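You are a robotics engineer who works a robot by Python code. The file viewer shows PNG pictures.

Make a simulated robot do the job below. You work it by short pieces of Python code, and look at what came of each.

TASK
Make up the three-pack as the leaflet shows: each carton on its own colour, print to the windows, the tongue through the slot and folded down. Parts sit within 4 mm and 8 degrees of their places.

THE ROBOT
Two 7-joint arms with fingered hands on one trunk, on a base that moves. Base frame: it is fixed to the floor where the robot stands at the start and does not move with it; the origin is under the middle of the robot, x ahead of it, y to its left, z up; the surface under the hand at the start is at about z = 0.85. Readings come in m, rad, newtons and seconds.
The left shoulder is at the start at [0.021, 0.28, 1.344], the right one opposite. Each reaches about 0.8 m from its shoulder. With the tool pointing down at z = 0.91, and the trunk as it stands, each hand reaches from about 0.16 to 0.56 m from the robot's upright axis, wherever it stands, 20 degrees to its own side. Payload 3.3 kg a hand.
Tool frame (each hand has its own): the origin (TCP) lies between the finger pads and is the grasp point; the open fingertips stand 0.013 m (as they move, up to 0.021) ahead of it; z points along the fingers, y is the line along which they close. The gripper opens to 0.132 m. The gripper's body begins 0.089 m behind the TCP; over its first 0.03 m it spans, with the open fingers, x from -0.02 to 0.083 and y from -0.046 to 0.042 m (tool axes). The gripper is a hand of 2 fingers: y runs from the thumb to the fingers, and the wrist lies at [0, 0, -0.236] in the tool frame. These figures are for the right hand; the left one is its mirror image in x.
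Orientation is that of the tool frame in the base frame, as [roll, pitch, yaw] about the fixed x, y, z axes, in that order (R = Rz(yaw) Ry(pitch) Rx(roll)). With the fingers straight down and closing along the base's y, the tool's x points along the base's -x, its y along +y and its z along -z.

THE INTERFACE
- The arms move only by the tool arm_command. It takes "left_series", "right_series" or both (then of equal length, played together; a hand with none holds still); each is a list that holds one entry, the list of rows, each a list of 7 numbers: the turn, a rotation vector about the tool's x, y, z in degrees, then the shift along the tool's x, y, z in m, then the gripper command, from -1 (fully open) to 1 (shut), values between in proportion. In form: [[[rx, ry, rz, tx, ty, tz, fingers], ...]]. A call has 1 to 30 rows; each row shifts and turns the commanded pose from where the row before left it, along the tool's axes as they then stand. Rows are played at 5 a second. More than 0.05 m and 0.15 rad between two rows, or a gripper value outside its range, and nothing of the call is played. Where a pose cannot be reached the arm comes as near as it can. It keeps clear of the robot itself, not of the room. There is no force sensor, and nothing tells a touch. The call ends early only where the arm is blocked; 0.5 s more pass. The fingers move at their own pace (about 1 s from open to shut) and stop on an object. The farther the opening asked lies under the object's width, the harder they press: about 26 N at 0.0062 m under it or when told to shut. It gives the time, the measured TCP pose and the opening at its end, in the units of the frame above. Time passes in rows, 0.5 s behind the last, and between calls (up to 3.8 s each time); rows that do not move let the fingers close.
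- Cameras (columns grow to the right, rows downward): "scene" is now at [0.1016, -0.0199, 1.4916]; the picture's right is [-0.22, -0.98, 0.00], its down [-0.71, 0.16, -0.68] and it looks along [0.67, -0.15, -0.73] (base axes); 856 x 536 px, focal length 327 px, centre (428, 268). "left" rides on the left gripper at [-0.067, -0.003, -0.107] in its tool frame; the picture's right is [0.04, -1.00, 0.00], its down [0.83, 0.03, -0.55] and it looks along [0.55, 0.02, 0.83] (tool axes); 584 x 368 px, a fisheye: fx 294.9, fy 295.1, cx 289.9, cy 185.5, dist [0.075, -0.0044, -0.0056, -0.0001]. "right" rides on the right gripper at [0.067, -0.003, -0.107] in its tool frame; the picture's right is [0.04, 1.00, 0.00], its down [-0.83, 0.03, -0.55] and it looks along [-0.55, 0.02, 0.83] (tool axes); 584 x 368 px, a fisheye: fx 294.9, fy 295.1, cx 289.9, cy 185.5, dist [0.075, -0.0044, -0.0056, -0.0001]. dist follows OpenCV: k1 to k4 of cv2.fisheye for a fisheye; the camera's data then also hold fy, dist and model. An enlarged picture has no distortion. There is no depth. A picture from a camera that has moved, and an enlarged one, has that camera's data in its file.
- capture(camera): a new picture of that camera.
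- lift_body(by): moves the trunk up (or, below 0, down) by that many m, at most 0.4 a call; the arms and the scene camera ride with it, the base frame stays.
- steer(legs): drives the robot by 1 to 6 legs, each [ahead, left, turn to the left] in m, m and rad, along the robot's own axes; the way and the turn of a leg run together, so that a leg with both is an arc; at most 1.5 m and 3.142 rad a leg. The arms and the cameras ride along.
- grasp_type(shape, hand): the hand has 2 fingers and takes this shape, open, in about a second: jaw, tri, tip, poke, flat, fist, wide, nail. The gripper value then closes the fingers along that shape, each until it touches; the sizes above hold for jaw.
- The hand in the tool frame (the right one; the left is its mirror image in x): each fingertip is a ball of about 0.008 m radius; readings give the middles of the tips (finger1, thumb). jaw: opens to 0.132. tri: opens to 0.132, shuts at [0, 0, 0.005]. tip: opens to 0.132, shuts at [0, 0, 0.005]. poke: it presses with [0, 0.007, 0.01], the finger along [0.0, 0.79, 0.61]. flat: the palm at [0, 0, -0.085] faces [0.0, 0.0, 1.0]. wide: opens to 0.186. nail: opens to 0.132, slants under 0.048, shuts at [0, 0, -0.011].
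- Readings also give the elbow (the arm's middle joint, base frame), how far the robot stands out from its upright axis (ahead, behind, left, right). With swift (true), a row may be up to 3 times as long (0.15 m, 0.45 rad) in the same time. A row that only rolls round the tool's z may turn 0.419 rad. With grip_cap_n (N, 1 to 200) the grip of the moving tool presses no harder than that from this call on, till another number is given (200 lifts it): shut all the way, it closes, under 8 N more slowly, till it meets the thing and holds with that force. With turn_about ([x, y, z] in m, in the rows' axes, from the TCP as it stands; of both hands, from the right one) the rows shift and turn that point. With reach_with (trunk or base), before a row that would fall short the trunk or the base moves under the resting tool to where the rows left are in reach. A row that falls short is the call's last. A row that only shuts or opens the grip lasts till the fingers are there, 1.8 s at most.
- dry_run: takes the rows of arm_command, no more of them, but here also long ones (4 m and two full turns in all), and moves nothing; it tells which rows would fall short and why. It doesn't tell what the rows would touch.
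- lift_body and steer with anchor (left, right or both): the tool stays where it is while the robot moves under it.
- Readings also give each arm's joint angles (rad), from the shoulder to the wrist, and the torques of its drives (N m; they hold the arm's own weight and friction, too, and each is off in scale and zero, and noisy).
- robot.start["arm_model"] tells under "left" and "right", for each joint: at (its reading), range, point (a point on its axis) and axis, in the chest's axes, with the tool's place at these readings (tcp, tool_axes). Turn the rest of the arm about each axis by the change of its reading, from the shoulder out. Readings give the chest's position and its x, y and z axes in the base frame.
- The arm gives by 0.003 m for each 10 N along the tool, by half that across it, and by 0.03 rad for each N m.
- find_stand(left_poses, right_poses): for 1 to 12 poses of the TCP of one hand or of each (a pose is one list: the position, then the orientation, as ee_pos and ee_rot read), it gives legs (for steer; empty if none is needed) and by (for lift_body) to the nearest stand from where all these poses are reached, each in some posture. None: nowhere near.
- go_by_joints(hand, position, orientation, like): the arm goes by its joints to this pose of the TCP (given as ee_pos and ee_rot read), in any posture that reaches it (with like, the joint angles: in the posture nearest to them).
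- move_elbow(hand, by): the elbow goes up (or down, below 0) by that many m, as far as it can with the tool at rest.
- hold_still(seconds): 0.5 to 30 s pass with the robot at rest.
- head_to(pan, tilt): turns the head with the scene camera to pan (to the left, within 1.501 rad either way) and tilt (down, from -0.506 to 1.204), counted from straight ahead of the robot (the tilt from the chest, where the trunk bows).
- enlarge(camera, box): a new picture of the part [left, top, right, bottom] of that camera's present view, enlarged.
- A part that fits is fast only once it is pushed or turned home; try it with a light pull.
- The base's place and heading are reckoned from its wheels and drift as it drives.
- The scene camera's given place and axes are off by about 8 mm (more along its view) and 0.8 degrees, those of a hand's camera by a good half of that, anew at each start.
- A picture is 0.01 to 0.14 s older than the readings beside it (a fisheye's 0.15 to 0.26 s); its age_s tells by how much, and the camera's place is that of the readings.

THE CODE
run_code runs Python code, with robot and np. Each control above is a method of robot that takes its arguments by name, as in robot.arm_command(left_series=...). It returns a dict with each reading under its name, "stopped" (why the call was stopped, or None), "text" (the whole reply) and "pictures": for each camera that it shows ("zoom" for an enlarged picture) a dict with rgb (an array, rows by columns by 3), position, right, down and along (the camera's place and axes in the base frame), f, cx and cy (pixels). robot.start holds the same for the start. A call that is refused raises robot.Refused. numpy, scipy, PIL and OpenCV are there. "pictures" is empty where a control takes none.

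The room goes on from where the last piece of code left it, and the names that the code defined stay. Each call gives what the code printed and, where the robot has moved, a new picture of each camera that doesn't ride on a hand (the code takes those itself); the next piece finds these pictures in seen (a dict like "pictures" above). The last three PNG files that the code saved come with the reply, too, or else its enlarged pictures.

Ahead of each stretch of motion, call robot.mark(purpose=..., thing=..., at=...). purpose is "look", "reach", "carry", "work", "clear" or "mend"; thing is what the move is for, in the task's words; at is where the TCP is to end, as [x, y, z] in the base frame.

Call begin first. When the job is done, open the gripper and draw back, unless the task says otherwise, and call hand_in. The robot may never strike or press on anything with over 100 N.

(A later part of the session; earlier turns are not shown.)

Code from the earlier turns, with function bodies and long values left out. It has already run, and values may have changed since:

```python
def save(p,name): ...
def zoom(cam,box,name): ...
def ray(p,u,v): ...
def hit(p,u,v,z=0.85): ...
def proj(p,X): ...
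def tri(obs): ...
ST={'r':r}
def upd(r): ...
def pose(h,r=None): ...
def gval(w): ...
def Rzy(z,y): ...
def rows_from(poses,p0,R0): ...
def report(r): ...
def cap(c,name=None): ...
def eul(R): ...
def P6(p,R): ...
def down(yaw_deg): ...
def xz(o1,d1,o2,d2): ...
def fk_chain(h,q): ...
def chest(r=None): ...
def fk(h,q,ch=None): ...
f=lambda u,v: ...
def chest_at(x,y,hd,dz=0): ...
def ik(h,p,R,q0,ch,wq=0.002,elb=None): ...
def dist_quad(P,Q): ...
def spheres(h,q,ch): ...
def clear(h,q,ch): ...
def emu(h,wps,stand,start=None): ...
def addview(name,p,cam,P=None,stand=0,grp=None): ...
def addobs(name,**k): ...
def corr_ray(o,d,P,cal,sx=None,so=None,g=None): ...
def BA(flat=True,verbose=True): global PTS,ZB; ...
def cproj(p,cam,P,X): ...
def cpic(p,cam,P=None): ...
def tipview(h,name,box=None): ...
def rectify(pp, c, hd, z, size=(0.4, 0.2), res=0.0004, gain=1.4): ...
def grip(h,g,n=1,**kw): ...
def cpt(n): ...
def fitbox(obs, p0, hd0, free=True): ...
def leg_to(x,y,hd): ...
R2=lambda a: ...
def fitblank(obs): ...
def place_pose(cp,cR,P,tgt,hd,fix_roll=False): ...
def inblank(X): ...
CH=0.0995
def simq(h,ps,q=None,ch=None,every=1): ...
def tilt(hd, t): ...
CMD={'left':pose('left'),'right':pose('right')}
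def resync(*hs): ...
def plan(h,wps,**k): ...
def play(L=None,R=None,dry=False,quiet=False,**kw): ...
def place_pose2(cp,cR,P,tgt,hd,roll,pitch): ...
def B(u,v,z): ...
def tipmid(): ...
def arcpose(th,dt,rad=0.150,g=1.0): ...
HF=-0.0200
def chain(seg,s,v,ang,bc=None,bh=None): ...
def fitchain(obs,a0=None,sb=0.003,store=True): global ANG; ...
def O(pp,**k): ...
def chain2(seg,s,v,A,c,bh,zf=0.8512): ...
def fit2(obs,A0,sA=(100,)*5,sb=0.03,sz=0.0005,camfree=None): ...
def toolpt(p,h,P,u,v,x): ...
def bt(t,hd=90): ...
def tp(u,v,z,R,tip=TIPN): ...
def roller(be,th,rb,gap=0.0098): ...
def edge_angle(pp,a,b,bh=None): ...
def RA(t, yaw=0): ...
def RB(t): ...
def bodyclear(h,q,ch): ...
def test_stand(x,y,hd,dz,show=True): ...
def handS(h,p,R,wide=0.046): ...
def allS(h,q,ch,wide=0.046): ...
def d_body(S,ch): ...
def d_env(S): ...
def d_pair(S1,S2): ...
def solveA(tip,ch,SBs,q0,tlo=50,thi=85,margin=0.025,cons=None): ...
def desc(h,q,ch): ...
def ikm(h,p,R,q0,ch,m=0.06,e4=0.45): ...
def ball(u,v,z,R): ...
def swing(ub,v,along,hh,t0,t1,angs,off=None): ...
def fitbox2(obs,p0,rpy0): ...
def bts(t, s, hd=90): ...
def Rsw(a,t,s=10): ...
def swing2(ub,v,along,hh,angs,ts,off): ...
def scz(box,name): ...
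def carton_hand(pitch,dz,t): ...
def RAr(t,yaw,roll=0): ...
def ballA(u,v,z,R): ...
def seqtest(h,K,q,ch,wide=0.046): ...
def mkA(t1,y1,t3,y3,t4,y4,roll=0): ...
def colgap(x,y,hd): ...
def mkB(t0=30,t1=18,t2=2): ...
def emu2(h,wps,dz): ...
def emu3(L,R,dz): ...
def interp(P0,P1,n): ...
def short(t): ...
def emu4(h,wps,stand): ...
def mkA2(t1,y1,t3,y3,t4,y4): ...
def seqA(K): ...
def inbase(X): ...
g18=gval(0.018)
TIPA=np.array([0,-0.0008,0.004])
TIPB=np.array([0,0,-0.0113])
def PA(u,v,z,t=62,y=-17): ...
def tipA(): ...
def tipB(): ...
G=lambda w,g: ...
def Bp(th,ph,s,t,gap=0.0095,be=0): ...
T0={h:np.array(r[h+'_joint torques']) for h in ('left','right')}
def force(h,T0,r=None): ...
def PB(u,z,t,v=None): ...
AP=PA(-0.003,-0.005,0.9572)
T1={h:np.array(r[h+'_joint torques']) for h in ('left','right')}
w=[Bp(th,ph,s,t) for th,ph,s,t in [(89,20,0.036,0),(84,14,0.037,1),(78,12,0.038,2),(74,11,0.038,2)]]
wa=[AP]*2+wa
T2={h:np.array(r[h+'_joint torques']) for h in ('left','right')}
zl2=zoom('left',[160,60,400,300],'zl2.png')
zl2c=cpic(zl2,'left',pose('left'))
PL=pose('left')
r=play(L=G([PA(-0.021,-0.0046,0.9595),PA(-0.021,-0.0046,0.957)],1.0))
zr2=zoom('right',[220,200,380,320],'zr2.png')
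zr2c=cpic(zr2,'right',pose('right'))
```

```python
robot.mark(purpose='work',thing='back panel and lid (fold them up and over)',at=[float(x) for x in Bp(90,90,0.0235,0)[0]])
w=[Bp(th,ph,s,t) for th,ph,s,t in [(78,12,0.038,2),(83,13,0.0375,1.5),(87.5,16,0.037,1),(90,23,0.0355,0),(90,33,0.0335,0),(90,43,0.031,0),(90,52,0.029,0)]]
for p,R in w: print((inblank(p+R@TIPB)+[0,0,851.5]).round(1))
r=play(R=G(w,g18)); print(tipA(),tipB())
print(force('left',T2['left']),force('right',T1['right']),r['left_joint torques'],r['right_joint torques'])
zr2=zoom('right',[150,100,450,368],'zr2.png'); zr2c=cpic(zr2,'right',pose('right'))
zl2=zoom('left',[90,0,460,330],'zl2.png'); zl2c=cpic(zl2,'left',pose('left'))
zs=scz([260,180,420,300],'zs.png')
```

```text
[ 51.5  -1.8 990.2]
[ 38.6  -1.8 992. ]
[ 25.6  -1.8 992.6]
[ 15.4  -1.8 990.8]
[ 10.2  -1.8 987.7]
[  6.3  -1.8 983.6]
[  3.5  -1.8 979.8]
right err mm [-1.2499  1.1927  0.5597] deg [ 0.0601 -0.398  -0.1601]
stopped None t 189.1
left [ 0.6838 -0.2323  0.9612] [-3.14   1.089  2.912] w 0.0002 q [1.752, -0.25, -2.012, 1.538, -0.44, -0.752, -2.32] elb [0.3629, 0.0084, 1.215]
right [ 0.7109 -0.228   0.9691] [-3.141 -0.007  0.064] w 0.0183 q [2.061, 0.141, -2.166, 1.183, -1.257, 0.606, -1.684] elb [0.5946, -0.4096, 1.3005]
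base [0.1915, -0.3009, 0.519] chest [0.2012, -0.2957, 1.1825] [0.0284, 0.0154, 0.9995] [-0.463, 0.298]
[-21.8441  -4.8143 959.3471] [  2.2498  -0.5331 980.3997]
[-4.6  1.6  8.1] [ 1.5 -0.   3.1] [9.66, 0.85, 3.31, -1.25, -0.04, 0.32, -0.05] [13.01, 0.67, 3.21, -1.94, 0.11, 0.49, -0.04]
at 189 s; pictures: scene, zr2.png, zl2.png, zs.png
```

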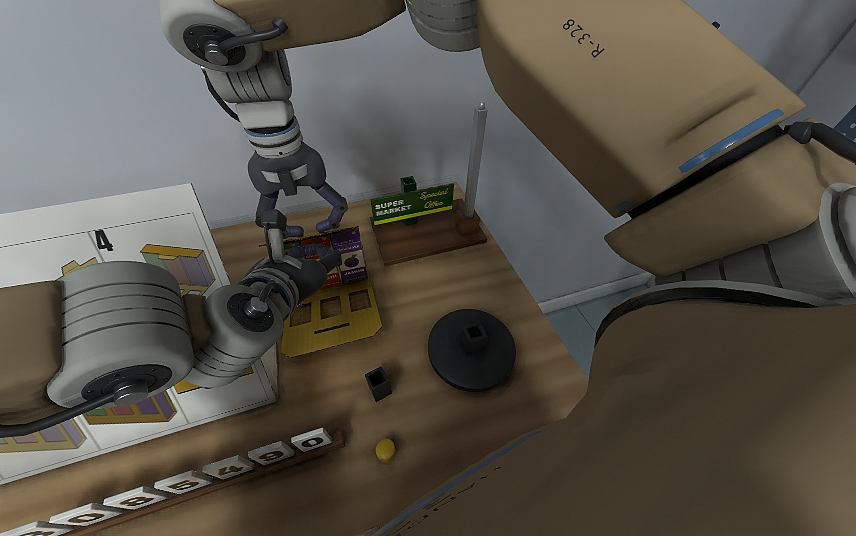

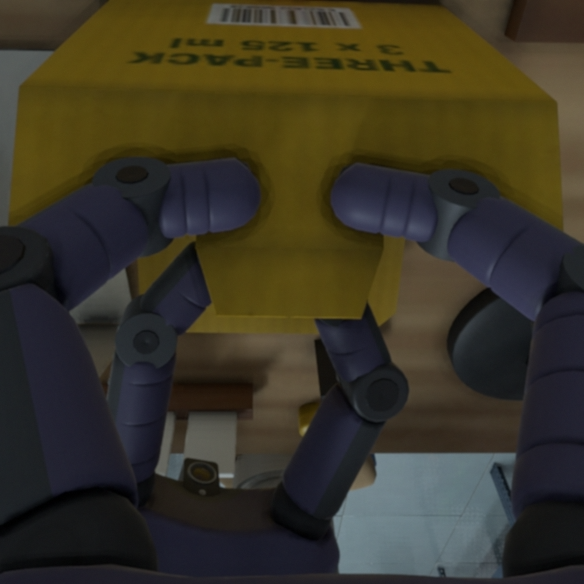

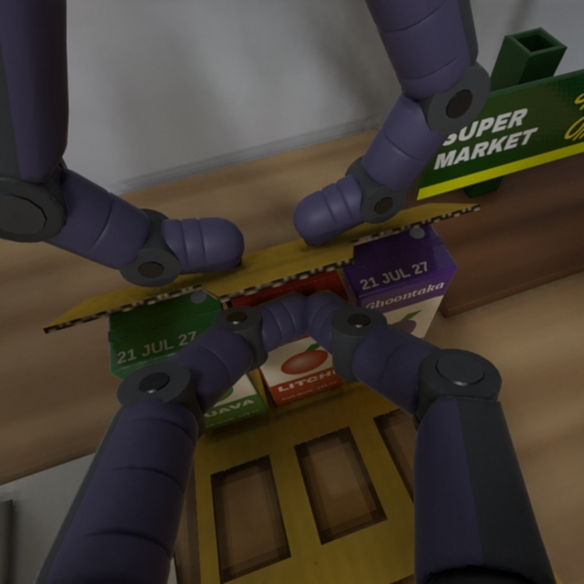

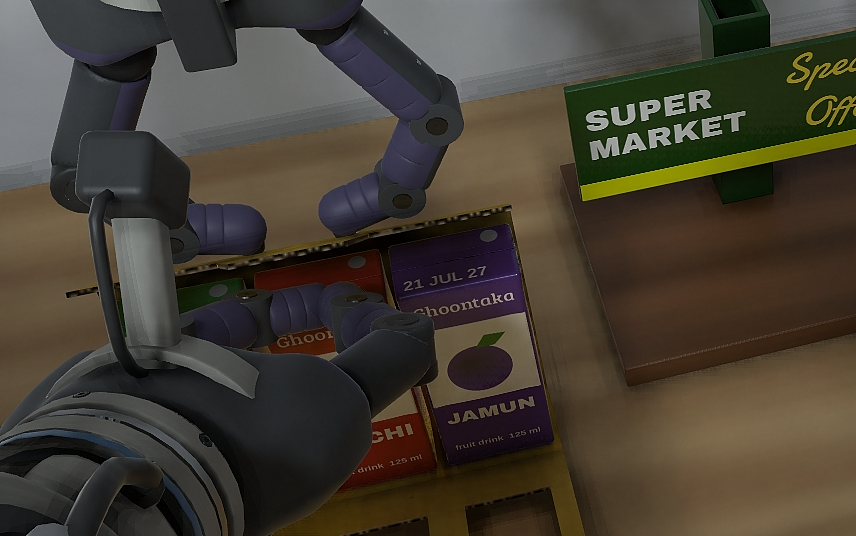

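```python
oL=O(zl2c,topL=(44,330),topR=(480,207),tongL=(228,303),tongR=(353,263))
oS=O(zs,topL=(66,295),topR=(512,209))
oR=O(zr2c,crL=(20,85),crR=(557,100),tongL=(215,316),tongR=(364,318))
for n in ('topL','topR','tongL','tongR'):
    X,e=tri([(pp,u,v) for pp,m,u,v in oL+oS+oR if m==n]); print(n,(inblank(X)+[0,0,851.5]).round(1),np.round(e,4))
for n,uv in dict(crL=(20,85),crR=(557,100)).items(): print(n,inblank(hit(zr2c,*uv,0.955)).round(1))
print('hb',inblank(hit(zr2c,440,5,0.851)).round(1))
oS2=O(zs,wRfL=(466,506),wRfR=(552,488))
A2,c2,b2=fit2(oL+oS+oR+oS2,[16.4,0,90,143,143],sA=(1,0.5,100,100,100),sb=0.002); print(inblank([*c2,0])[:2].round(1))
for n,uv in dict(pfRb=(553,441),pfLb=(446,465),rfRb=(436,469)).items(): print(n,inblank(hit(zs,*uv,ZB)).round(1))
for n,uv in dict(pfRt=(523,284),pfLt=(400,312),pbRt=(509,223)).items(): print(n,inblank(hit(zs,*uv,ZB+CH)).round(1))
```

```text
topL [ -0.9  79.5 968.5] [0.0013 0.0013]
topR [ -9.7 -74.6 977.7] [0.0024 0.0024]
tongL [-28.4  18.5 993.8] [0.0024 0.0024]
tongR [-27.9 -18.6 994.4] [0.0006 0.0006]
crL [ 17.2  76.2 103.5]
crR [ 18.5 -72.4 103.5]
hb [ 21.3 -71.3  -0.5]
front,base,back,lid,tongue [ 16.3  -0.2  91.  136.8 146. ] +- [1.  0.4 0.6 0.5 0.8] centre [ 0.7078 -0.2279] 4.17 zf 0.8509 rms 5.0
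[-0.7 -0.2]
pfRb [-14.8 -70.9   0. ]
pfLb [-14.8 -26.7   0. ]
rfRb [-15.7 -22.5   0. ]
pfRt [-23.7 -72.2  99.5]
pfLt [-25.2 -28.1  99.5]
pbRt [ 10.3 -72.3  99.5]
at 189 s; pictures: none, as the robot has not moved
```

```python
wa=[PA(-0.0225,-0.0046,0.9575),PA(-0.0240,-0.0046,0.9545),PA(-0.0243,-0.0046,0.948),PA(-0.0243,-0.0046,0.941),PA(-0.0243,-0.0046,0.939),PA(-0.0243,-0.0046,0.938)]
cur=(CMD['right'][0],CMD['right'][1])
w=[cur,cur,Bp(90,56,0.0278,0),Bp(90,62,0.0264,0),Bp(90,68,0.025,0),Bp(90,73,0.0241,0)]
for p,R in w: print((inblank(p+R@TIPB)+[0,0,851.5]).round(1))
d=play(L=G(wa,1.0),R=G(w,g18),dry=True)
if 'every row is in reach' in d['text']:
    r=play(L=G(wa,1.0),R=G(w,g18)); print(tipA(),tipB())
    print(force('left',T2['left']),force('right',T1['right']),r['left_joint torques'],r['right_joint torques'])
    zr2=zoom('right',[130,70,470,368],'zr2.png'); zr2c=cpic(zr2,'right',pose('right'))
    zl2=zoom('left',[90,0,460,330],'zl2.png'); zl2c=cpic(zl2,'left',pose('left'))
    zs=scz([260,180,420,300],'zs.png')
```

```text
[  3.5  -1.8 979.8]
[  3.5  -1.8 979.8]
[  2.8  -1.8 977.9]
[  1.7  -1.8 975.2]
[  0.9  -1.8 972.6]
[  0.2  -1.8 970.6]
every row is in reach
left fingertips at the last pose, as now bent (base frame): [[0.686, -0.229, 0.938], [0.683, -0.239, 0.938]]
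right fingertips at the last pose, as now bent (base frame): [[0.71, -0.245, 0.97], [0.708, -0.211, 0.97]]
left err mm [-0.5458  2.1579 21.2221] deg [-0.9646 -2.2445  0.3787]
right err mm [-3.4913  2.8106  2.2689] deg [ 0.1819 -0.5049 -0.1596]
stopped None t 190.7
left [ 0.6808 -0.2301  0.9611] [-3.124  1.124  2.934] w 0.0002 q [1.737, -0.248, -2.047, 1.543, -0.374, -0.792, -2.337] elb [0.3635, 0.0085, 1.2106]
right [ 0.7054 -0.2266  0.9616] [-3.139 -0.009  0.064] w 0.0191 q [2.04, 0.148, -2.161, 1.197, -1.243, 0.581, -1.67] elb [0.6007, -0.4139, 1.2934]
base [0.1915, -0.3009, 0.519] chest [0.1961, -0.2951, 1.1853] [0.0245, 0.0149, 0.9996] [-0.463, 0.298]
[-24.6202  -2.4244 959.378 ] [ -3.1671   1.2084 972.8995]
[-0.8 -0.2 43.9] [ 1.3 -1.3  6.6] [-6.9, -0.83, -8.94, 5.32, -5.57, 6.38, -0.08] [11.68, -0.22, 2.8, -1.64, 0.32, 0.36, -0.01]
at 191 s; pictures: scene, zr2.png, zl2.png, zs.png
```

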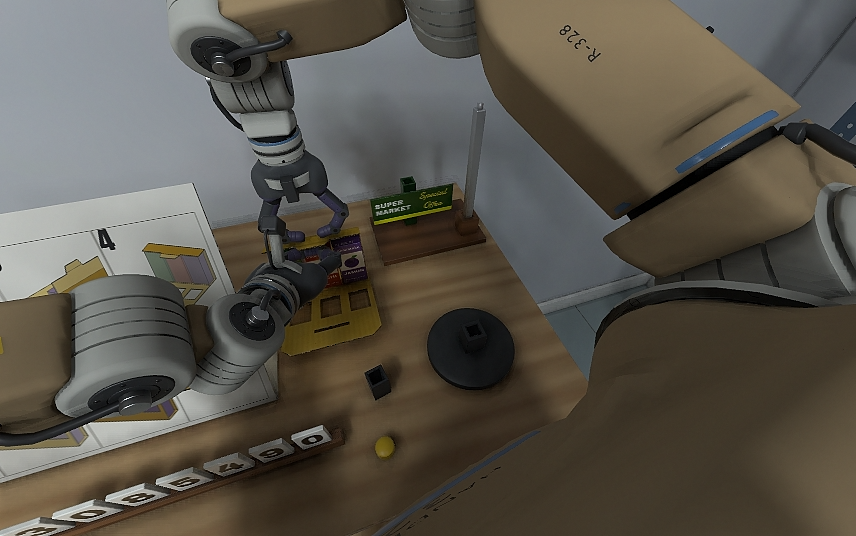

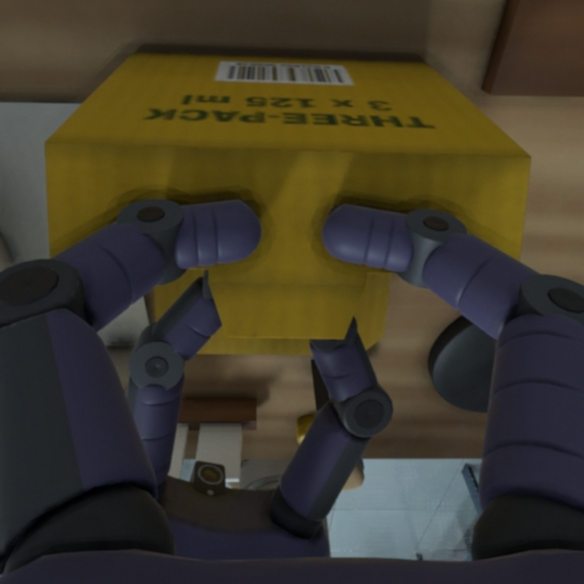

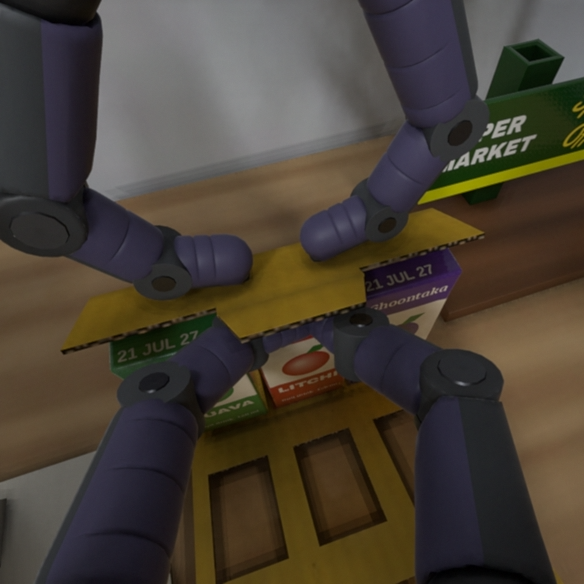

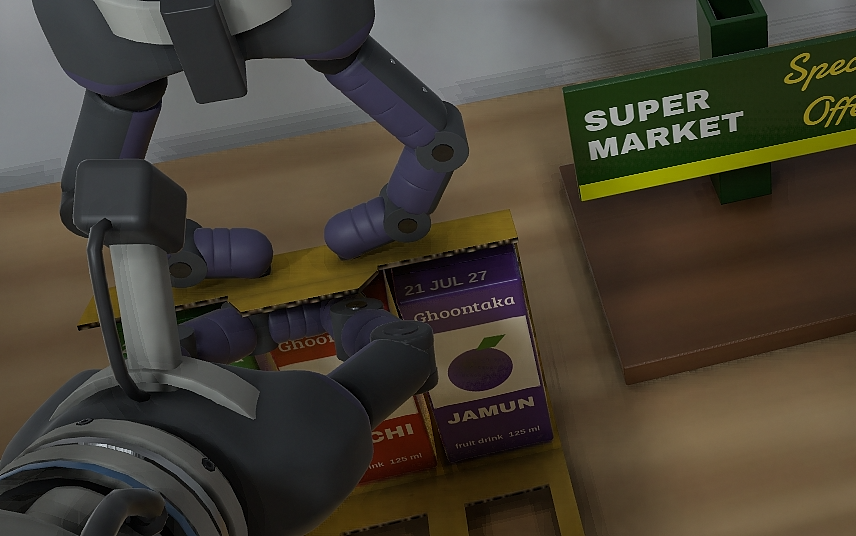

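```python
robot.mark(purpose='mend',thing='red carton (take the load off its edge)',at=[float(x) for x in PA(-0.027,-0.0046,0.93)[0]])
wa=[PA(-0.0243,-0.0046,0.950),PA(-0.0240,-0.0046,0.9592),PA(-0.0245,-0.0046,0.9603),PA(-0.030,-0.0046,0.960),PA(-0.034,-0.0046,0.956),PA(-0.034,-0.0046,0.946),PA(-0.031,-0.0046,0.935),PA(-0.028,-0.0046,0.929)]
w=[PB(0.0008,0.972,0),PB(0.002,0.974,0),PB(0.0025,0.9745,0)]
r=play(L=G(wa,1.0),R=G(w,g18)); print(tipA(),tipB())
print(force('left',T2['left']),force('right',T1['right']),r['left_joint torques'],r['right_joint torques'])
zr2=zoom('right',[130,70,470,368],'zr2.png'); zr2c=cpic(zr2,'right',pose('right'))
zl2=zoom('left',[90,0,460,330],'zl2.png'); zl2c=cpic(zl2,'left',pose('left'))
zs=scz([260,180,420,300],'zs.png')
```

```text
left err mm [-1.554  -0.9951  1.8221] deg [ 0.0035 -0.1713 -0.1304]
right err mm [-1.4556  2.0592  0.9   ] deg [ 0.1744 -0.3905 -0.1597]
stopped None t 192.7
left [ 0.6761 -0.2335  0.9327] [3.14  1.085 2.908] w 0.0002 q [1.674, -0.246, -2.049, 1.536, -0.372, -0.801, -2.391] elb [0.3606, 0.0101, 1.1904]
right [ 0.7097 -0.2272  0.9641] [-3.139 -0.007  0.064] w 0.0196 q [2.053, 0.152, -2.159, 1.199, -1.25, 0.588, -1.674] elb [0.5971, -0.4151, 1.2984]
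base [0.1915, -0.3009, 0.519] chest [0.2016, -0.2962, 1.1826] [0.0291, 0.0158, 0.9995] [-0.463, 0.298]
[-29.6155  -5.4966 930.8318] [  1.1059   0.3227 975.3997]
[-4.1  0.5  1.1] [2.3 0.3 2.4] [12.81, 1.72, 5.29, -2.41, 0.86, -0.92, -0.05] [13.17, 0.24, 3.21, -2.01, -0.22, 0.6, -0.06]
at 193 s; pictures: scene, zr2.png, zl2.png, zs.png
```

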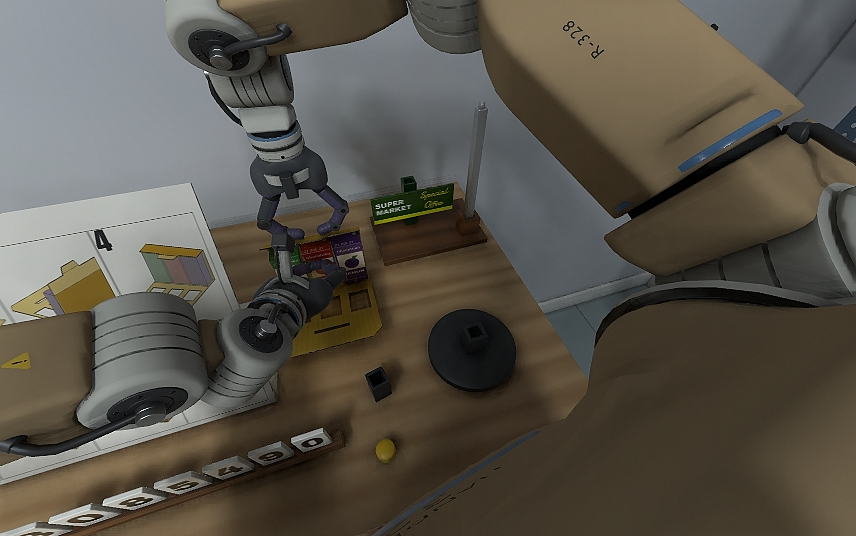

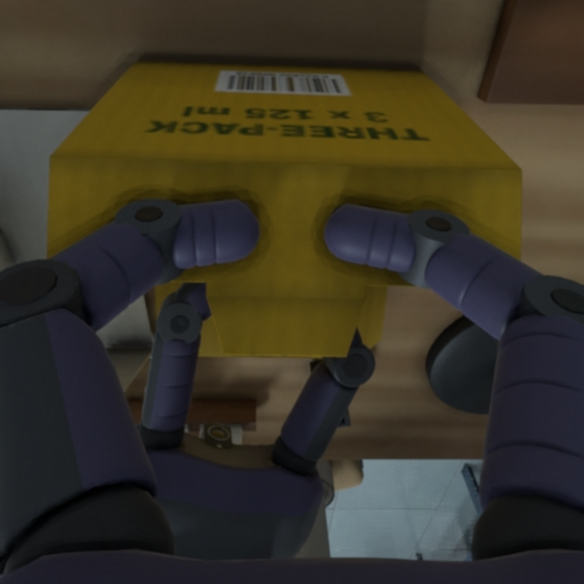

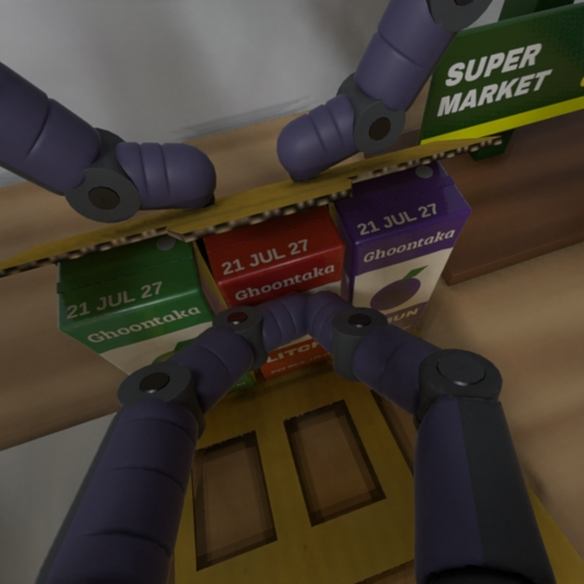

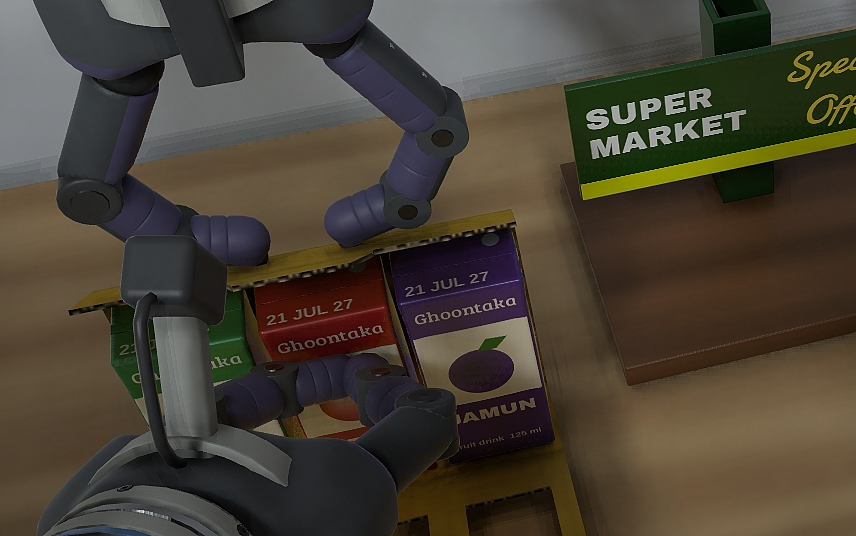

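```python
for n,uv in dict(crL=(51,155),crR=(522,167)).items(): print(n,inblank(hit(zr2c,*uv,0.955)).round(1))
for n,uv in dict(hbL=(134,64),hbR=(424,72)).items(): print(n,inblank(hit(zr2c,*uv,0.851)).round(1))
oL=O(zl2c,topR=(502,139),tongL=(180,237),tongR=(352,190))
oS=O(zs,topL=(69,312),topR=(516,222))
oR=O(zr2c,tongL=(225,354),tongR=(350,357))
for n in ('topR','tongL','tongR'):
    X,e=tri([(pp,u,v) for pp,m,u,v in oL+oS+oR if m==n]); print(n,(inblank(X)+[0,0,851.5]).round(1),np.round(e,4))
for n,uv in dict(rfL=(218,284),rfR=(343,252),pfL=(352,245),pfR=(471,212),gfL=(58,328),gfR=(205,294)).items(): print('L',n,inblank(hit(zl2c,*uv,ZB+CH)).round(1))
for n,uv in dict(rfL=(260,333),rfR=(386,306),pfL=(398,304),pfR=(522,277)).items(): print('S',n,inblank(hit(zs,*uv,ZB+CH)).round(1))
for n,uv in dict(pfRb=(554,441)).items(): print('S',n,inblank(hit(zs,*uv,ZB)).round(1))
```

```text
crL [ 11.9  77.4 103.5]
crR [ 13.3 -71.4 103.5]
hbL [17.1 78.8 -0.5]
hbR [ 19.1 -72.3  -0.5]
topR [-14.6 -74.3 973.3] [0.0009 0.0009]
tongL [-36.2  19.8 990.1] [0.0018 0.0018]
tongR [-36.7 -17.6 990.5] [0.0004 0.0004]
L rfL [-18.3  18.4  99.5]
L rfR [-19.7 -22.8  99.5]
L pfL [-18.  -26.6  99.5]
L pfR [-18.3 -70.   99.5]
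L gfL [-17.8  66.8  99.5]
L gfR [-20.7  22.9  99.5]
S rfL [-21.8  19.9  99.5]
S rfR [-21.1 -23.6  99.5]
S pfL [-21.3 -27.8  99.5]
S pfR [-20.3 -72.2  99.5]
S pfRb [-15.2 -71.2   0. ]
at 193 s; pictures: none, as the robot has not moved
```

```python
robot.mark(purpose='work',thing='lid (fold it over)',at=[float(x) for x in PB(-0.003,0.9645,0)[0]])
wa=[PA(-0.0265,-0.0042,0.9285),PA(-0.025,-0.0038,0.928),PA(-0.0238,-0.0035,0.928),PA(-0.0236,-0.0035,0.928),PA(-0.0236,-0.0035,0.928)]
w=[PB(0.0022,0.9738,0),PB(0.0015,0.9722,0),PB(0.0005,0.970,0),PB(-0.0005,0.9675,0),PB(-0.0012,0.9658,0)]
r=play(L=G(wa,1.0),R=G(w,g18)); print(tipA(),tipB())
print(force('left',T2['left']),force('right',T1['right']),r['left_joint torques'],r['right_joint torques'])
zr2=zoom('right',[130,70,470,368],'zr2.png'); zr2c=cpic(zr2,'right',pose('right'))
zl2=zoom('left',[60,0,460,330],'zl2.png'); zl2c=cpic(zl2,'left',pose('left'))
zs=scz([260,190,420,300],'zs.png')
```

```text
left err mm [-2.6708 -0.5863  0.8221] deg [-0.0357 -0.2209 -0.1237]
right err mm [1.0361 1.3061 1.2   ] deg [ 0.1744 -0.3905 -0.1597]
stopped None t 194.1
left [ 0.6793 -0.2317  0.9307] [3.141 1.086 2.909] w 0.0002 q [1.67, -0.248, -2.063, 1.511, -0.349, -0.784, -2.403] elb [0.3652, 0.0093, 1.1889]
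right [ 0.7085 -0.2282  0.9557] [-3.139 -0.007  0.064] w 0.0176 q [2.037, 0.162, -2.149, 1.227, -1.239, 0.56, -1.651] elb [0.6028, -0.4168, 1.2903]
base [0.1915, -0.3009, 0.519] chest [0.2014, -0.2967, 1.1826] [0.0289, 0.0154, 0.9995] [-0.463, 0.298]
[-26.3007  -3.9152 928.8357] [ -0.1582  -0.595  966.9997]
[-6.1  1.5  2.4] [2.  0.2 2.1] [12.91, 1.33, 4.95, -2.69, 0.78, -0.82, -0.03] [13.31, 0.88, 3.52, -1.67, 0.1, 0.31, 0.04]
at 194 s; pictures: scene, zr2.png, zl2.png, zs.png
```

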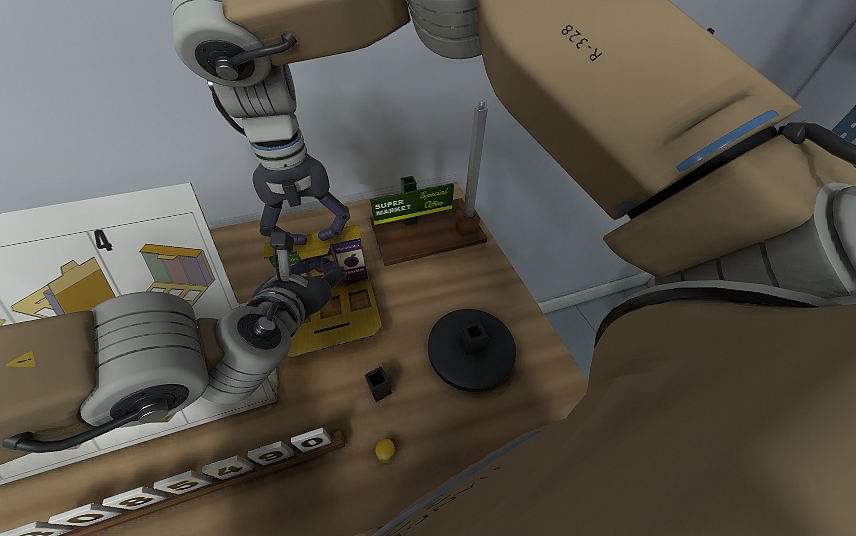

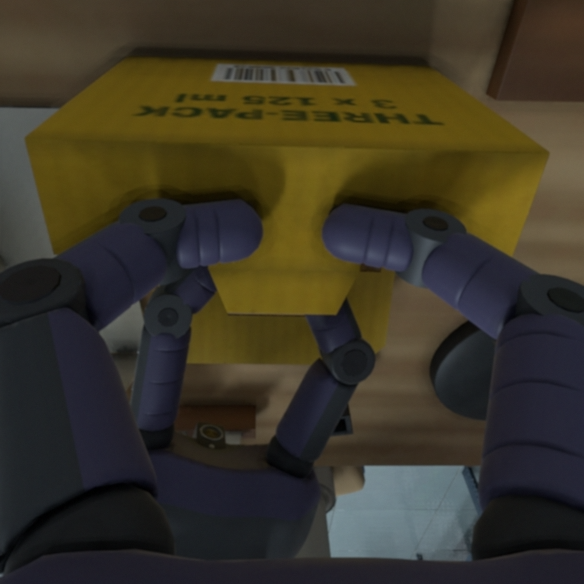

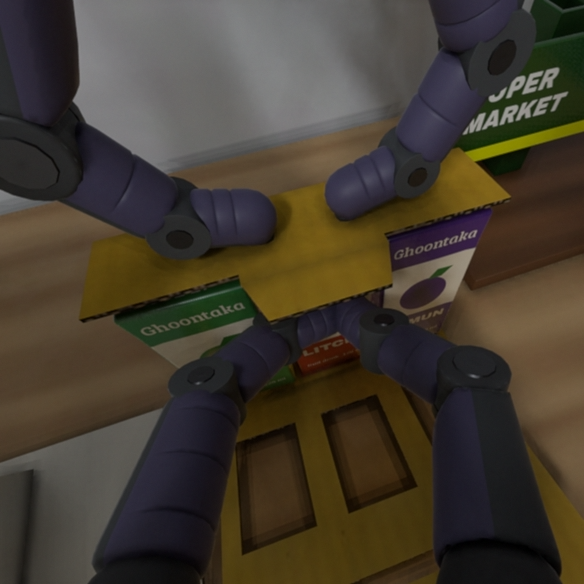

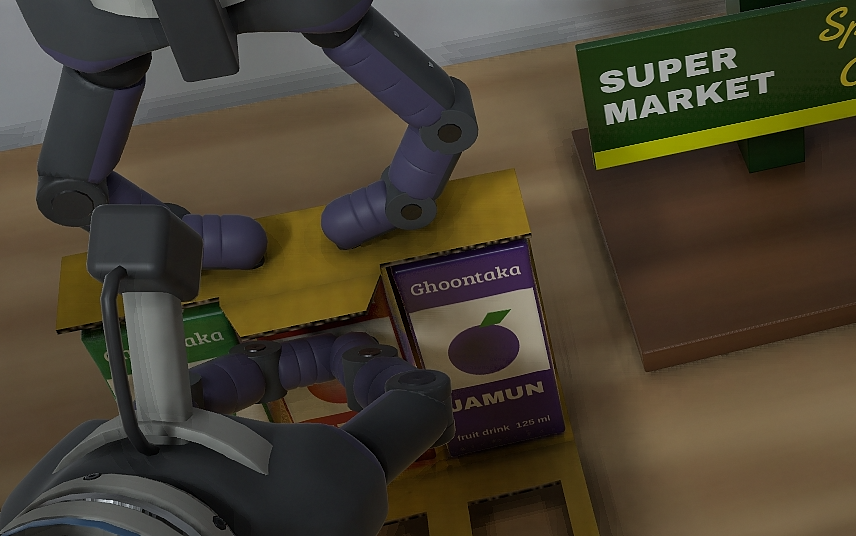

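```python
for n,uv in dict(crL=(26,137),crR=(549,153)).items(): print(n,inblank(hit(zr2c,*uv,0.955)).round(1))
for n,uv in dict(hbL=(128,58),hbR=(428,66)).items(): print(n,inblank(hit(zr2c,*uv,0.851)).round(1))
oL=O(zl2c,topL=(80,317),topR=(510,198),tongL=(268,321),tongR=(391,285),crL=(94,241),crR=(456,147),trL=(238,275),trR=(384,234))
oS=O(zs,topL=(57,330),topR=(531,234),tongL=(242,337),tongR=(366,310),crL=(61,257),crR=(515,168),trL=(218,297),trR=(381,264))
oR=O(zr2c,tongL=(226,313),tongR=(338,315),crL=(26,137),crR=(549,153))
for n in ('topL','topR','tongL','tongR','crL','crR'):
    X,e=tri([(pp,u,v) for pp,m,u,v in oL+oS+oR if m==n]); print(n,(inblank(X)+[0,0,851.5]).round(1),np.round(e,4))
oS2=O(zs,wRfL=(468,503),wRfR=(561,482))
oL2=O(zl2c,wLfL=(237,444),wLfR=(295,423),wLnL=(243,554),wLnR=(316,526),wMfL=(321,412),wMfR=(378,393),wMnL=(349,513),wMnR=(416,488))
for nm,o in (('L',oL+oL2),('S',oS+oS2),('all',oL+oL2+oS+oS2+oR)):
    print(nm); A2,c2,b2=fit2(o,[16.4,0,90,175,175],sA=(1,0.5,100,100,100),sb=0.002); print(inblank([*c2,0])[:2].round(1), (inblank(chain2('tong',0.0172,0,A2,c2,b2))+[0,0,851.5]).round(1))
for n,uv in dict(pfL=(393,273),pfR=(527,244)).items(): print('S',n,inblank(hit(zs,*uv,ZB+CH)).round(1))
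for n,uv in dict(pfRb=(565,433)).items(): print('S',n,inblank(hit(zs,*uv,ZB)).round(1))
```

```text
crL [ 17.6  77.5 103.5]
crR [ 18.3 -71.8 103.5]
hbL [17.9 78.  -0.5]
hbR [ 20.  -70.9  -0.5]
topL [-11.8  77.  953.5] [0.0019 0.0019]
topR [-15.1 -74.3 957. ] [0.0019 0.0019]
tongL [-40.5  19.9 962.6] [0.0024 0.0027 0.0024]
tongR [-40.5 -17.9 962.6] [0.0021 0.0022 0.0012]
crL [ 18.8  74.6 956.7] [0.0022 0.0019 0.0016]
crR [ 19.5 -72.1 956.3] [0.0026 0.0025 0.0014]
L
front,base,back,lid,tongue [ 15.4   0.6  90.6 174.6 176.9] +- [0.5 0.4 0.1 0.3 0.9] centre [ 0.7129 -0.2271] 4.08 zf 0.8511 rms 1.54
[4.4 0.2] [-36.2   0.  960. ]
S
front,base,back,lid,tongue [ 16.3   0.   90.5 174.9 174.1] +- [1.  0.5 0.8 1.6 3.7] centre [ 0.7079 -0.2274] 4.06 zf 0.8512 rms 0.27
[-0.7  0.3] [-41.    0.1 960.3]
all
front,base,back,lid,tongue [ 14.2   1.7  92.4 173.4 170. ] +- [0.5 0.4 0.1 0.3 0.7] centre [ 0.7131 -0.2266] 4.02 zf 0.8513 rms 4.59
[4.7 0.7] [-38.8   0.6 963.7]
S pfL [-16.7 -27.9  99.5]
S pfR [-15.7 -72.2  99.5]
S pfRb [-15.6 -71.3   0. ]
at 194 s; pictures: none, as the robot has not moved
```

```python
PL=pose('left')
for uv in [(201,376),(473,367)]: print('prox knuckle',toolpt(zl2,'left',PL,*uv,-0.013))
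def Ap(al,s,t,y=-16,v=0.0,gap=0.0105):
    a=np.radians(al); return PA(HF-s*np.cos(a)-gap*np.sin(a),v,0.851+s*np.sin(a)-gap*np.cos(a),t,y)
wt=[PA(-0.034,-0.003,0.927,62,-17),PA(-0.055,0.0,0.924,60.5,-17),PA(-0.085,0.005,0.922,58,-16.5),PA(-0.118,0.010,0.920,55,-16),PA(-0.148,0.014,0.917,52.5,-15.5),PA(-0.168,0.017,0.910,51,-15),PA(-0.176,0.018,0.897,50,-15),PA(-0.175,0.018,0.884,50,-15),PA(-0.168,0.017,0.877,50,-15),PA(-0.157,0.016,0.874,50,-15)]
wf=[Ap(al,s,t,y,v,g) for al,s,t,y,v,g in [(19,0.136,50,-15,0.015,0.016),(24,0.135,51,-15,0.013,0.014),(31,0.134,53,-15.5,0.010,0.012),(39,0.132,55,-16,0.007,0.011),(47,0.131,57,-16,0.004,0.0105),(55,0.129,59,-16.5,0.001,0.0105),(62,0.128,61,-17,-0.002,0.0105),(68,0.127,63,-17,-0.004,0.0105),(73,0.126,64,-17,-0.005,0.0105)]]
we=[Ap(al,s,t,-17,-0.005) for al,s,t in [(78,0.125,65),(83,0.1245,66),(87,0.124,66),(90,0.1235,66)]]+[PA(-0.032,-0.005,0.955,66),PA(-0.033,-0.005,0.94,66)]
def boxd(P,c,h): return np.linalg.norm(np.maximum(np.abs(P-c)-h,0),axis=1)
def fingS(p,R):
    L_=[((0,0.006,0.004),0.009),((0,-0.006,0.004),0.009),((0,0.02,-0.012),0.013),((0,-0.02,-0.012),0.013),((0,0.028,-0.03),0.012),((0,-0.028,-0.03),0.012),((0,0.033,-0.045),0.017),((0,-0.033,-0.045),0.017),((0,0.028,-0.07),0.013),((0,-0.028,-0.07),0.013),((0,0.022,-0.1),0.026),((0,-0.022,-0.1),0.026),((0.035,0,-0.125),0.018),((0,0,-0.14),0.04)]
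    return np.array([[*(p+R@np.array(c)),r_] for c,r_ in L_])
q=np.array(ST['r']['left_joint angles']); ch=chest(); SR=allS('right',np.array(ST['r']['right_joint angles']),ch,0.06)[0]
for p,R in wt+wf+we:
    q,e=ik('left',p,R,q,ch); S,_,_=allS('left',q,ch,0.044); F=fingS(p,R)
    Pb=np.array([inblank(x)/1000+[0,0,ZB] for x in F[:,:3]])
    print((inblank(p+R@TIPA)+[0,0,851.5]).round(0),q.round(2),round(e,4),'leaf',d_env(S).min().round(3),d_env(F).min().round(3),'sleeve',(boxd(Pb,np.array([-0.2235,-0.050,0.87]),np.array([0.017,0.017,0.026]))-F[:,3]).min().round(3),'pair',d_pair(S[:14],SR).min().round(3),d_pair(S[19:],SR).min().round(3))
print(short(robot.dry_run(left_series=[rows_from(G(wt+wf+we,1.0),*CMD['left'])])['text']))
```

```text
prox knuckle [-13.      34.8962 -40.1404]
prox knuckle [-13.     -37.0898 -40.3844]
[-34.  -3. 927.] [ 1.67 -0.24 -2.07  1.53 -0.35 -0.79 -2.4 ] 0.0 leaf 0.021 0.021 sleeve 0.086 pair 0.143 0.035
[-55.   0. 924.] [ 1.67 -0.21 -2.04  1.62 -0.42 -0.84 -2.36] 0.0 leaf 0.017 0.017 sleeve 0.08 pair 0.161 0.051
[-85.   5. 922.] [ 1.67 -0.18 -1.98  1.74 -0.58 -0.9  -2.25] 0.0 leaf 0.024 0.024 sleeve 0.071 pair 0.167 0.073
[-118.   10.  920.] [ 1.66 -0.17 -1.9   1.86 -0.82 -0.94 -2.08] 0.0 leaf 0.022 0.021 sleeve 0.053 pair 0.173 0.098
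[-148.   14.  917.] [ 1.67 -0.2  -1.86  1.95 -1.04 -0.95 -1.86] 0.0 leaf 0.028 0.027 sleeve 0.042 pair 0.182 0.122
[-168.   17.  910.] [ 1.66 -0.23 -1.86  2.   -1.17 -0.96 -1.7 ] 0.0 leaf 0.035 0.035 sleeve 0.034 pair 0.194 0.14
[-176.   18.  897.] [ 1.64 -0.24 -1.89  2.01 -1.17 -0.97 -1.68] 0.0 leaf 0.035 0.035 sleeve 0.027 pair 0.201 0.15
[-175.   18.  884.] [ 1.61 -0.23 -1.93  1.98 -1.1  -1.   -1.74] 0.0 leaf 0.032 0.03 sleeve 0.018 pair 0.205 0.153
[-168.   17.  877.] [ 1.61 -0.23 -1.96  1.95 -1.01 -0.99 -1.82] 0.0 leaf 0.025 0.024 sleeve 0.014 pair 0.204 0.15
[-157.   16.  874.] [ 1.61 -0.22 -1.98  1.9  -0.92 -0.97 -1.9 ] 0.0 leaf 0.02 0.019 sleeve 0.013 pair 0.199 0.141
[-154.   15.  880.] [ 1.63 -0.22 -1.96  1.9  -0.94 -0.95 -1.9 ] 0.0 leaf 0.021 0.02 sleeve 0.015 pair 0.194 0.135
[-149.   13.  893.] [ 1.65 -0.22 -1.93  1.9  -0.96 -0.94 -1.88] 0.0 leaf 0.024 0.023 sleeve 0.022 pair 0.187 0.128
[-141.   10.  910.] [ 1.68 -0.22 -1.92  1.91 -0.95 -0.95 -1.9 ] 0.0 leaf 0.026 0.025 sleeve 0.035 pair 0.182 0.118
[-130.    7.  925.] [ 1.7  -0.21 -1.91  1.9  -0.9  -0.94 -1.95] 0.0 leaf 0.027 0.026 sleeve 0.051 pair 0.175 0.107
[-117.    4.  940.] [ 1.73 -0.2  -1.9   1.88 -0.85 -0.94 -1.98] 0.0 leaf 0.029 0.028 sleeve 0.066 pair 0.167 0.096
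[-103.    1.  951.] [ 1.75 -0.2  -1.92  1.85 -0.76 -0.93 -2.06] 0.0 leaf 0.03 0.029 sleeve 0.081 pair 0.161 0.084
[-89.  -2. 959.] [ 1.77 -0.2  -1.95  1.81 -0.66 -0.92 -2.12] 0.0 leaf 0.032 0.031 sleeve 0.093 pair 0.157 0.074
[-77.  -4. 965.] [ 1.78 -0.21 -1.98  1.78 -0.57 -0.92 -2.17] 0.0 leaf 0.035 0.034 sleeve 0.1 pair 0.154 0.065
[-67.  -5. 968.] [ 1.79 -0.21 -2.    1.75 -0.51 -0.91 -2.2 ] 0.0 leaf 0.033 0.033 sleeve 0.101 pair 0.15 0.056
[-56.  -5. 971.] [ 1.79 -0.22 -2.03  1.71 -0.45 -0.89 -2.23] 0.0 leaf 0.029 0.029 sleeve 0.103 pair 0.147 0.048
[-46.  -5. 973.] [ 1.8  -0.23 -2.05  1.67 -0.4  -0.87 -2.26] 0.0 leaf 0.024 0.024 sleeve 0.106 pair 0.144 0.039
[-37.  -5. 974.] [ 1.8  -0.24 -2.06  1.63 -0.38 -0.84 -2.28] 0.0 leaf 0.022 0.022 sleeve 0.109 pair 0.139 0.031
[-31.  -5. 974.] [ 1.8  -0.24 -2.07  1.6  -0.37 -0.82 -2.29] 0.0 leaf 0.021 0.021 sleeve 0.112 pair 0.136 0.025
[-32.  -5. 955.] [ 1.76 -0.26 -2.12  1.58 -0.3  -0.84 -2.31] 0.0 leaf 0.02 0.02 sleeve 0.097 pair 0.147 0.029
[-33.  -5. 940.] [ 1.74 -0.28 -2.17  1.56 -0.25 -0.85 -2.32] 0.0 leaf 0.021 0.021 sleeve 0.087 pair 0.151 0.036
every row is in reach
at 194 s; pictures: scene
```

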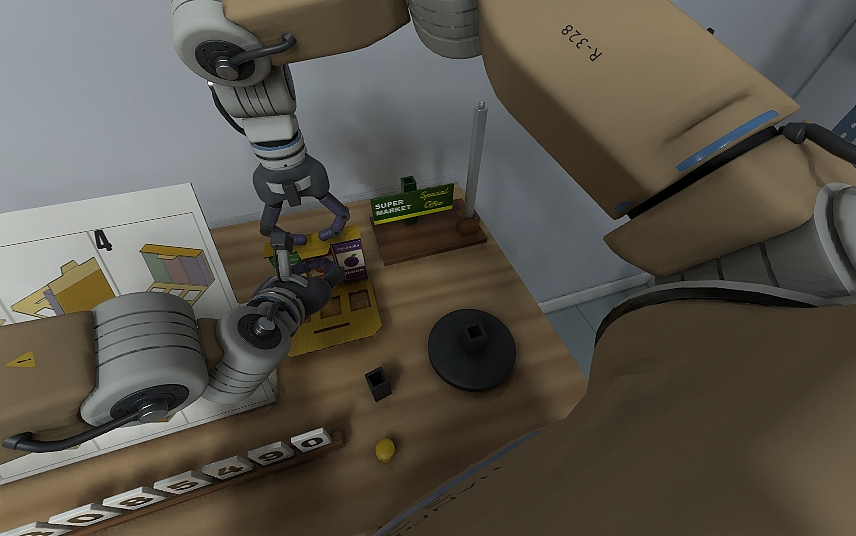

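```python
robot.mark(purpose='reach',thing='front (window) panel',at=[float(x) for x in wt[-1][0]])
BHOLD=PB(-0.0022,0.9640,0)
wa=[PA(-0.025,-0.0035,0.928),PA(-0.028,-0.0035,0.928)]+wt[:7]
r=play(L=G(wa,1.0),R=G([PB(-0.0017,0.9648,0),BHOLD],g18)); print(tipA(),tipB())
print(force('right',T1['right']),r['left_joint torques'],r['right_joint torques'])
T3={h:np.array(r[h+'_joint torques']) for h in ('left','right')}
zr2=zoom('right',[130,70,470,368],'zr2.png'); zr2c=cpic(zr2,'right',pose('right'))
zl2=zoom('left',[130,0,400,240],'zl2.png'); zl2c=cpic(zl2,'left',pose('left'))
zs=scz([255,210,405,304],'zs.png')
```

```text
left err mm [ 1.319   0.839  -1.5712] deg [ 0.0466 -0.438  -0.1621]
right err mm [-1.3661  0.3729  0.5   ] deg [ 0.1177 -0.3941 -0.0453]
stopped None t 196.4
left [ 0.5302 -0.2192  0.898 ] [3.138 0.88  2.941] w 0.0002 q [1.576, -0.236, -1.834, 2.012, -1.279, -1.011, -1.663] elb [0.3638, 0.0096, 1.1679]
right [ 0.7051 -0.2292  0.9532] [-3.14  -0.007  0.066] w 0.019 q [2.033, 0.166, -2.145, 1.237, -1.237, 0.552, -1.644] elb [0.6015, -0.4171, 1.2927]
base [0.1915, -0.3009, 0.519] chest [0.2014, -0.2966, 1.1826] [0.0288, 0.0155, 0.9995] [-0.463, 0.298]
[-174.6127   18.7421  895.4496] [ -3.6173  -1.3547 964.4997]
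[ 1.2 -0.4  1.9] [10.55, -0.97, 5.24, 0.14, 0.08, -0.53, -0.02] [13.73, 0.34, 3.32, -2.0, 0.06, 0.02, 0.01]
at 196 s; pictures: scene, zr2.png, zl2.png, zs.png
```

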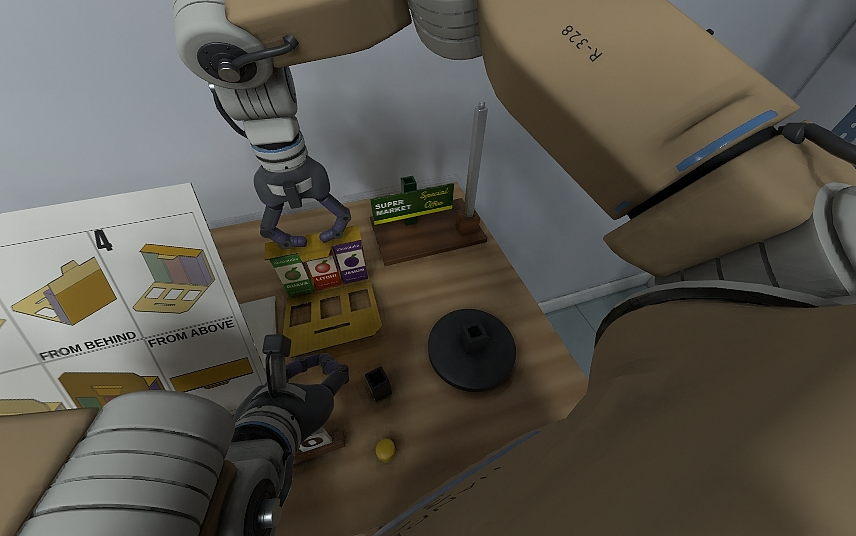

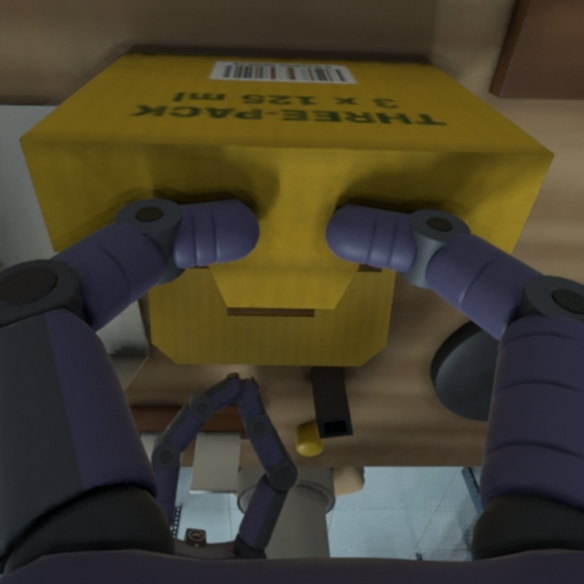

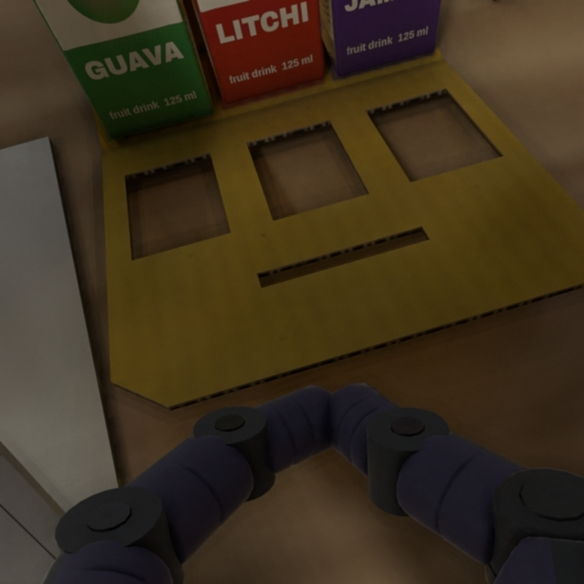

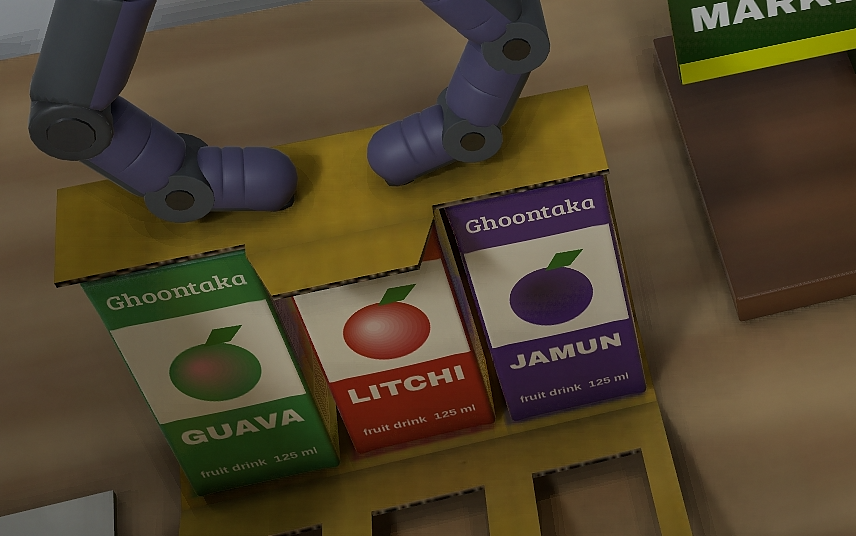

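```python
oS=O(zs,topL=(55,284),topR=(608,170),tongL=(270,296),tongR=(420,265),crL=(57,189),crR=(587,85),trL=(244,245),trR=(433,205))
oS2=O(zs,wRfL=(533,473),wRfR=(640,449),wMfL=(372,512),wMfR=(484,486),wLfR=(321,526))
oR=O(zr2c,tongL=(226,307),tongR=(335,309),crL=(20,138),crR=(553,154))
A2,c2,b2=fit2(oS+oS2,[16.4,0,90,180,180],sA=(1,0.5,100,100,100),sb=0.002); print(inblank([*c2,0])[:2].round(1), (inblank(chain2('tong',0.0172,0,A2,c2,b2))+[0,0,851.5]).round(1))
for n in ('tongL','tongR','crL','crR'):
    X,e=tri([(pp,u,v) for pp,m,u,v in oS+oR if m==n]); print(n,(inblank(X)+[0,0,851.5]).round(1),np.round(e,4))
def rel(X,c,b): return (R2(b).T@(X[:2]-c)*1000).round(1)
for n,uv in dict(gL=(200,496),gR=(340,464),rL=(355,457),rR=(495,423),pL=(511,423),pR=(646,391)).items(): print(n,rel(hit(zs,*uv,ZB),c2,b2))
oL2=O(zl2c,wLfL=(124,176),wLfR=(210,153),wLnL=(132,260),wLnR=(230,232),wMfL=(247,143),wMfR=(330,121),wMnL=(273,220),wMnR=(369,194),wRfL=(367,112),wRfR=(446,90),wRnL=(410,182),wRnR=(502,156),snL=(261,287),snR=(430,239),sfL=(258,274),sfR=(423,227),FLs=(110,382),FLf=(170,407))
A3,c3,b3=fit2(oL2,[16.4,0,90,180,180],sA=(3,0.5,1,1,1),sb=0.01); print(inblank([*c3,0])[:2].round(1))
for n,uv in dict(gL=(114,139),gR=(213,112),rL=(225,104),rR=(325,80),pL=(337,78),pR=(436,53)).items(): print('L',n,rel(hit(zl2c,*uv,ZB),c3,b3))
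```

```text
front,base,back,lid,tongue [ 16.3   0.   91.1 179.4 178.5] +- [1.  0.5 0.7 1.7 4. ] centre [ 0.7077 -0.2273] 4.14 zf 0.8512 rms 0.19
[-0.8  0.4] [-42.5   0.1 955.5]
tongL [-42.8  20.7 955.8] [0.0012 0.0012]
tongR [-43.  -18.4 955.5] [0.0012 0.0012]
crL [ 17.7  75.8 954.7] [0.0009 0.0009]
crR [ 18.2 -73.1 953.8] [0.0009 0.0009]
gL [-15.7  68.2]
gR [-15.8  25.7]
rL [-14.3  21. ]
rR [-13.6 -23.1]
pL [-15.1 -28. ]
pR [-14.6 -71.8]
front,base,back,lid,tongue [ 16.5   0.   90.  180.  180. ] +- [0.2 0.5 1.  1.  1. ] centre [ 0.7125 -0.2275] 4.26 zf 0.8498 rms 0.86
[ 4.  -0.1]
L gL [-17.  68.]
L gR [-16.6  26.1]
L rL [-14.1  20.4]
L rR [-15.5 -22.5]
L pL [-16.2 -27.6]
L pR [-16.9 -71.2]
at 196 s; pictures: none, as the robot has not moved
```

```python
robot.mark(purpose='work',thing='front panel (fold it up over the tongue)',at=[float(x) for x in we[3][0]])
w=[PA(-0.176,0.018,0.886,50,-15),PA(-0.171,0.017,0.879,50,-15),PA(-0.162,0.016,0.8755,50,-15),PA(-0.155,0.016,0.875,50,-15)]+wf
r=play(L=G(w,1.0)); print(tipA(),tipB())
print(force('right',T3['right']),r['left_joint torques'],r['right_joint torques'])
zr2=zoom('right',[200,190,390,330],'zr2.png'); zr2c=cpic(zr2,'right',pose('right'))
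zl2=zoom('left',[130,40,450,330],'zl2.png'); zl2c=cpic(zl2,'left',pose('left'))
zs=scz([255,210,405,304],'zs.png')
```

```text
left err mm [-0.3257 -1.2153  0.622 ] deg [ 0.0728 -0.193   0.1402]
stopped None t 199.5
left [ 0.6385 -0.2367  0.9708] [3.137 1.12  2.91 ] w 0.0002 q [1.733, -0.192, -1.932, 1.766, -0.567, -0.951, -2.251] elb [0.3589, 0.0225, 1.2097]
right [ 0.7051 -0.229   0.9533] [ 3.142 -0.009  0.066] w 0.0179 q [2.033, 0.166, -2.143, 1.239, -1.237, 0.552, -1.644] elb [0.6003, -0.4179, 1.2931]
base [0.1915, -0.3009, 0.519] chest [0.2016, -0.2965, 1.1826] [0.029, 0.0156, 0.9995] [-0.463, 0.298]
[-67.2756  -6.1812 969.0557] [ -3.6265  -1.1417 964.5995]
[-0.1  0.1 -0.4] [12.4, 1.43, 5.44, -0.52, 0.82, -0.75, -0.04] [13.88, 0.55, 3.4, -2.13, 0.1, 0.1, 0.02]
at 199 s; pictures: scene, zr2.png, zl2.png, zs.png
```

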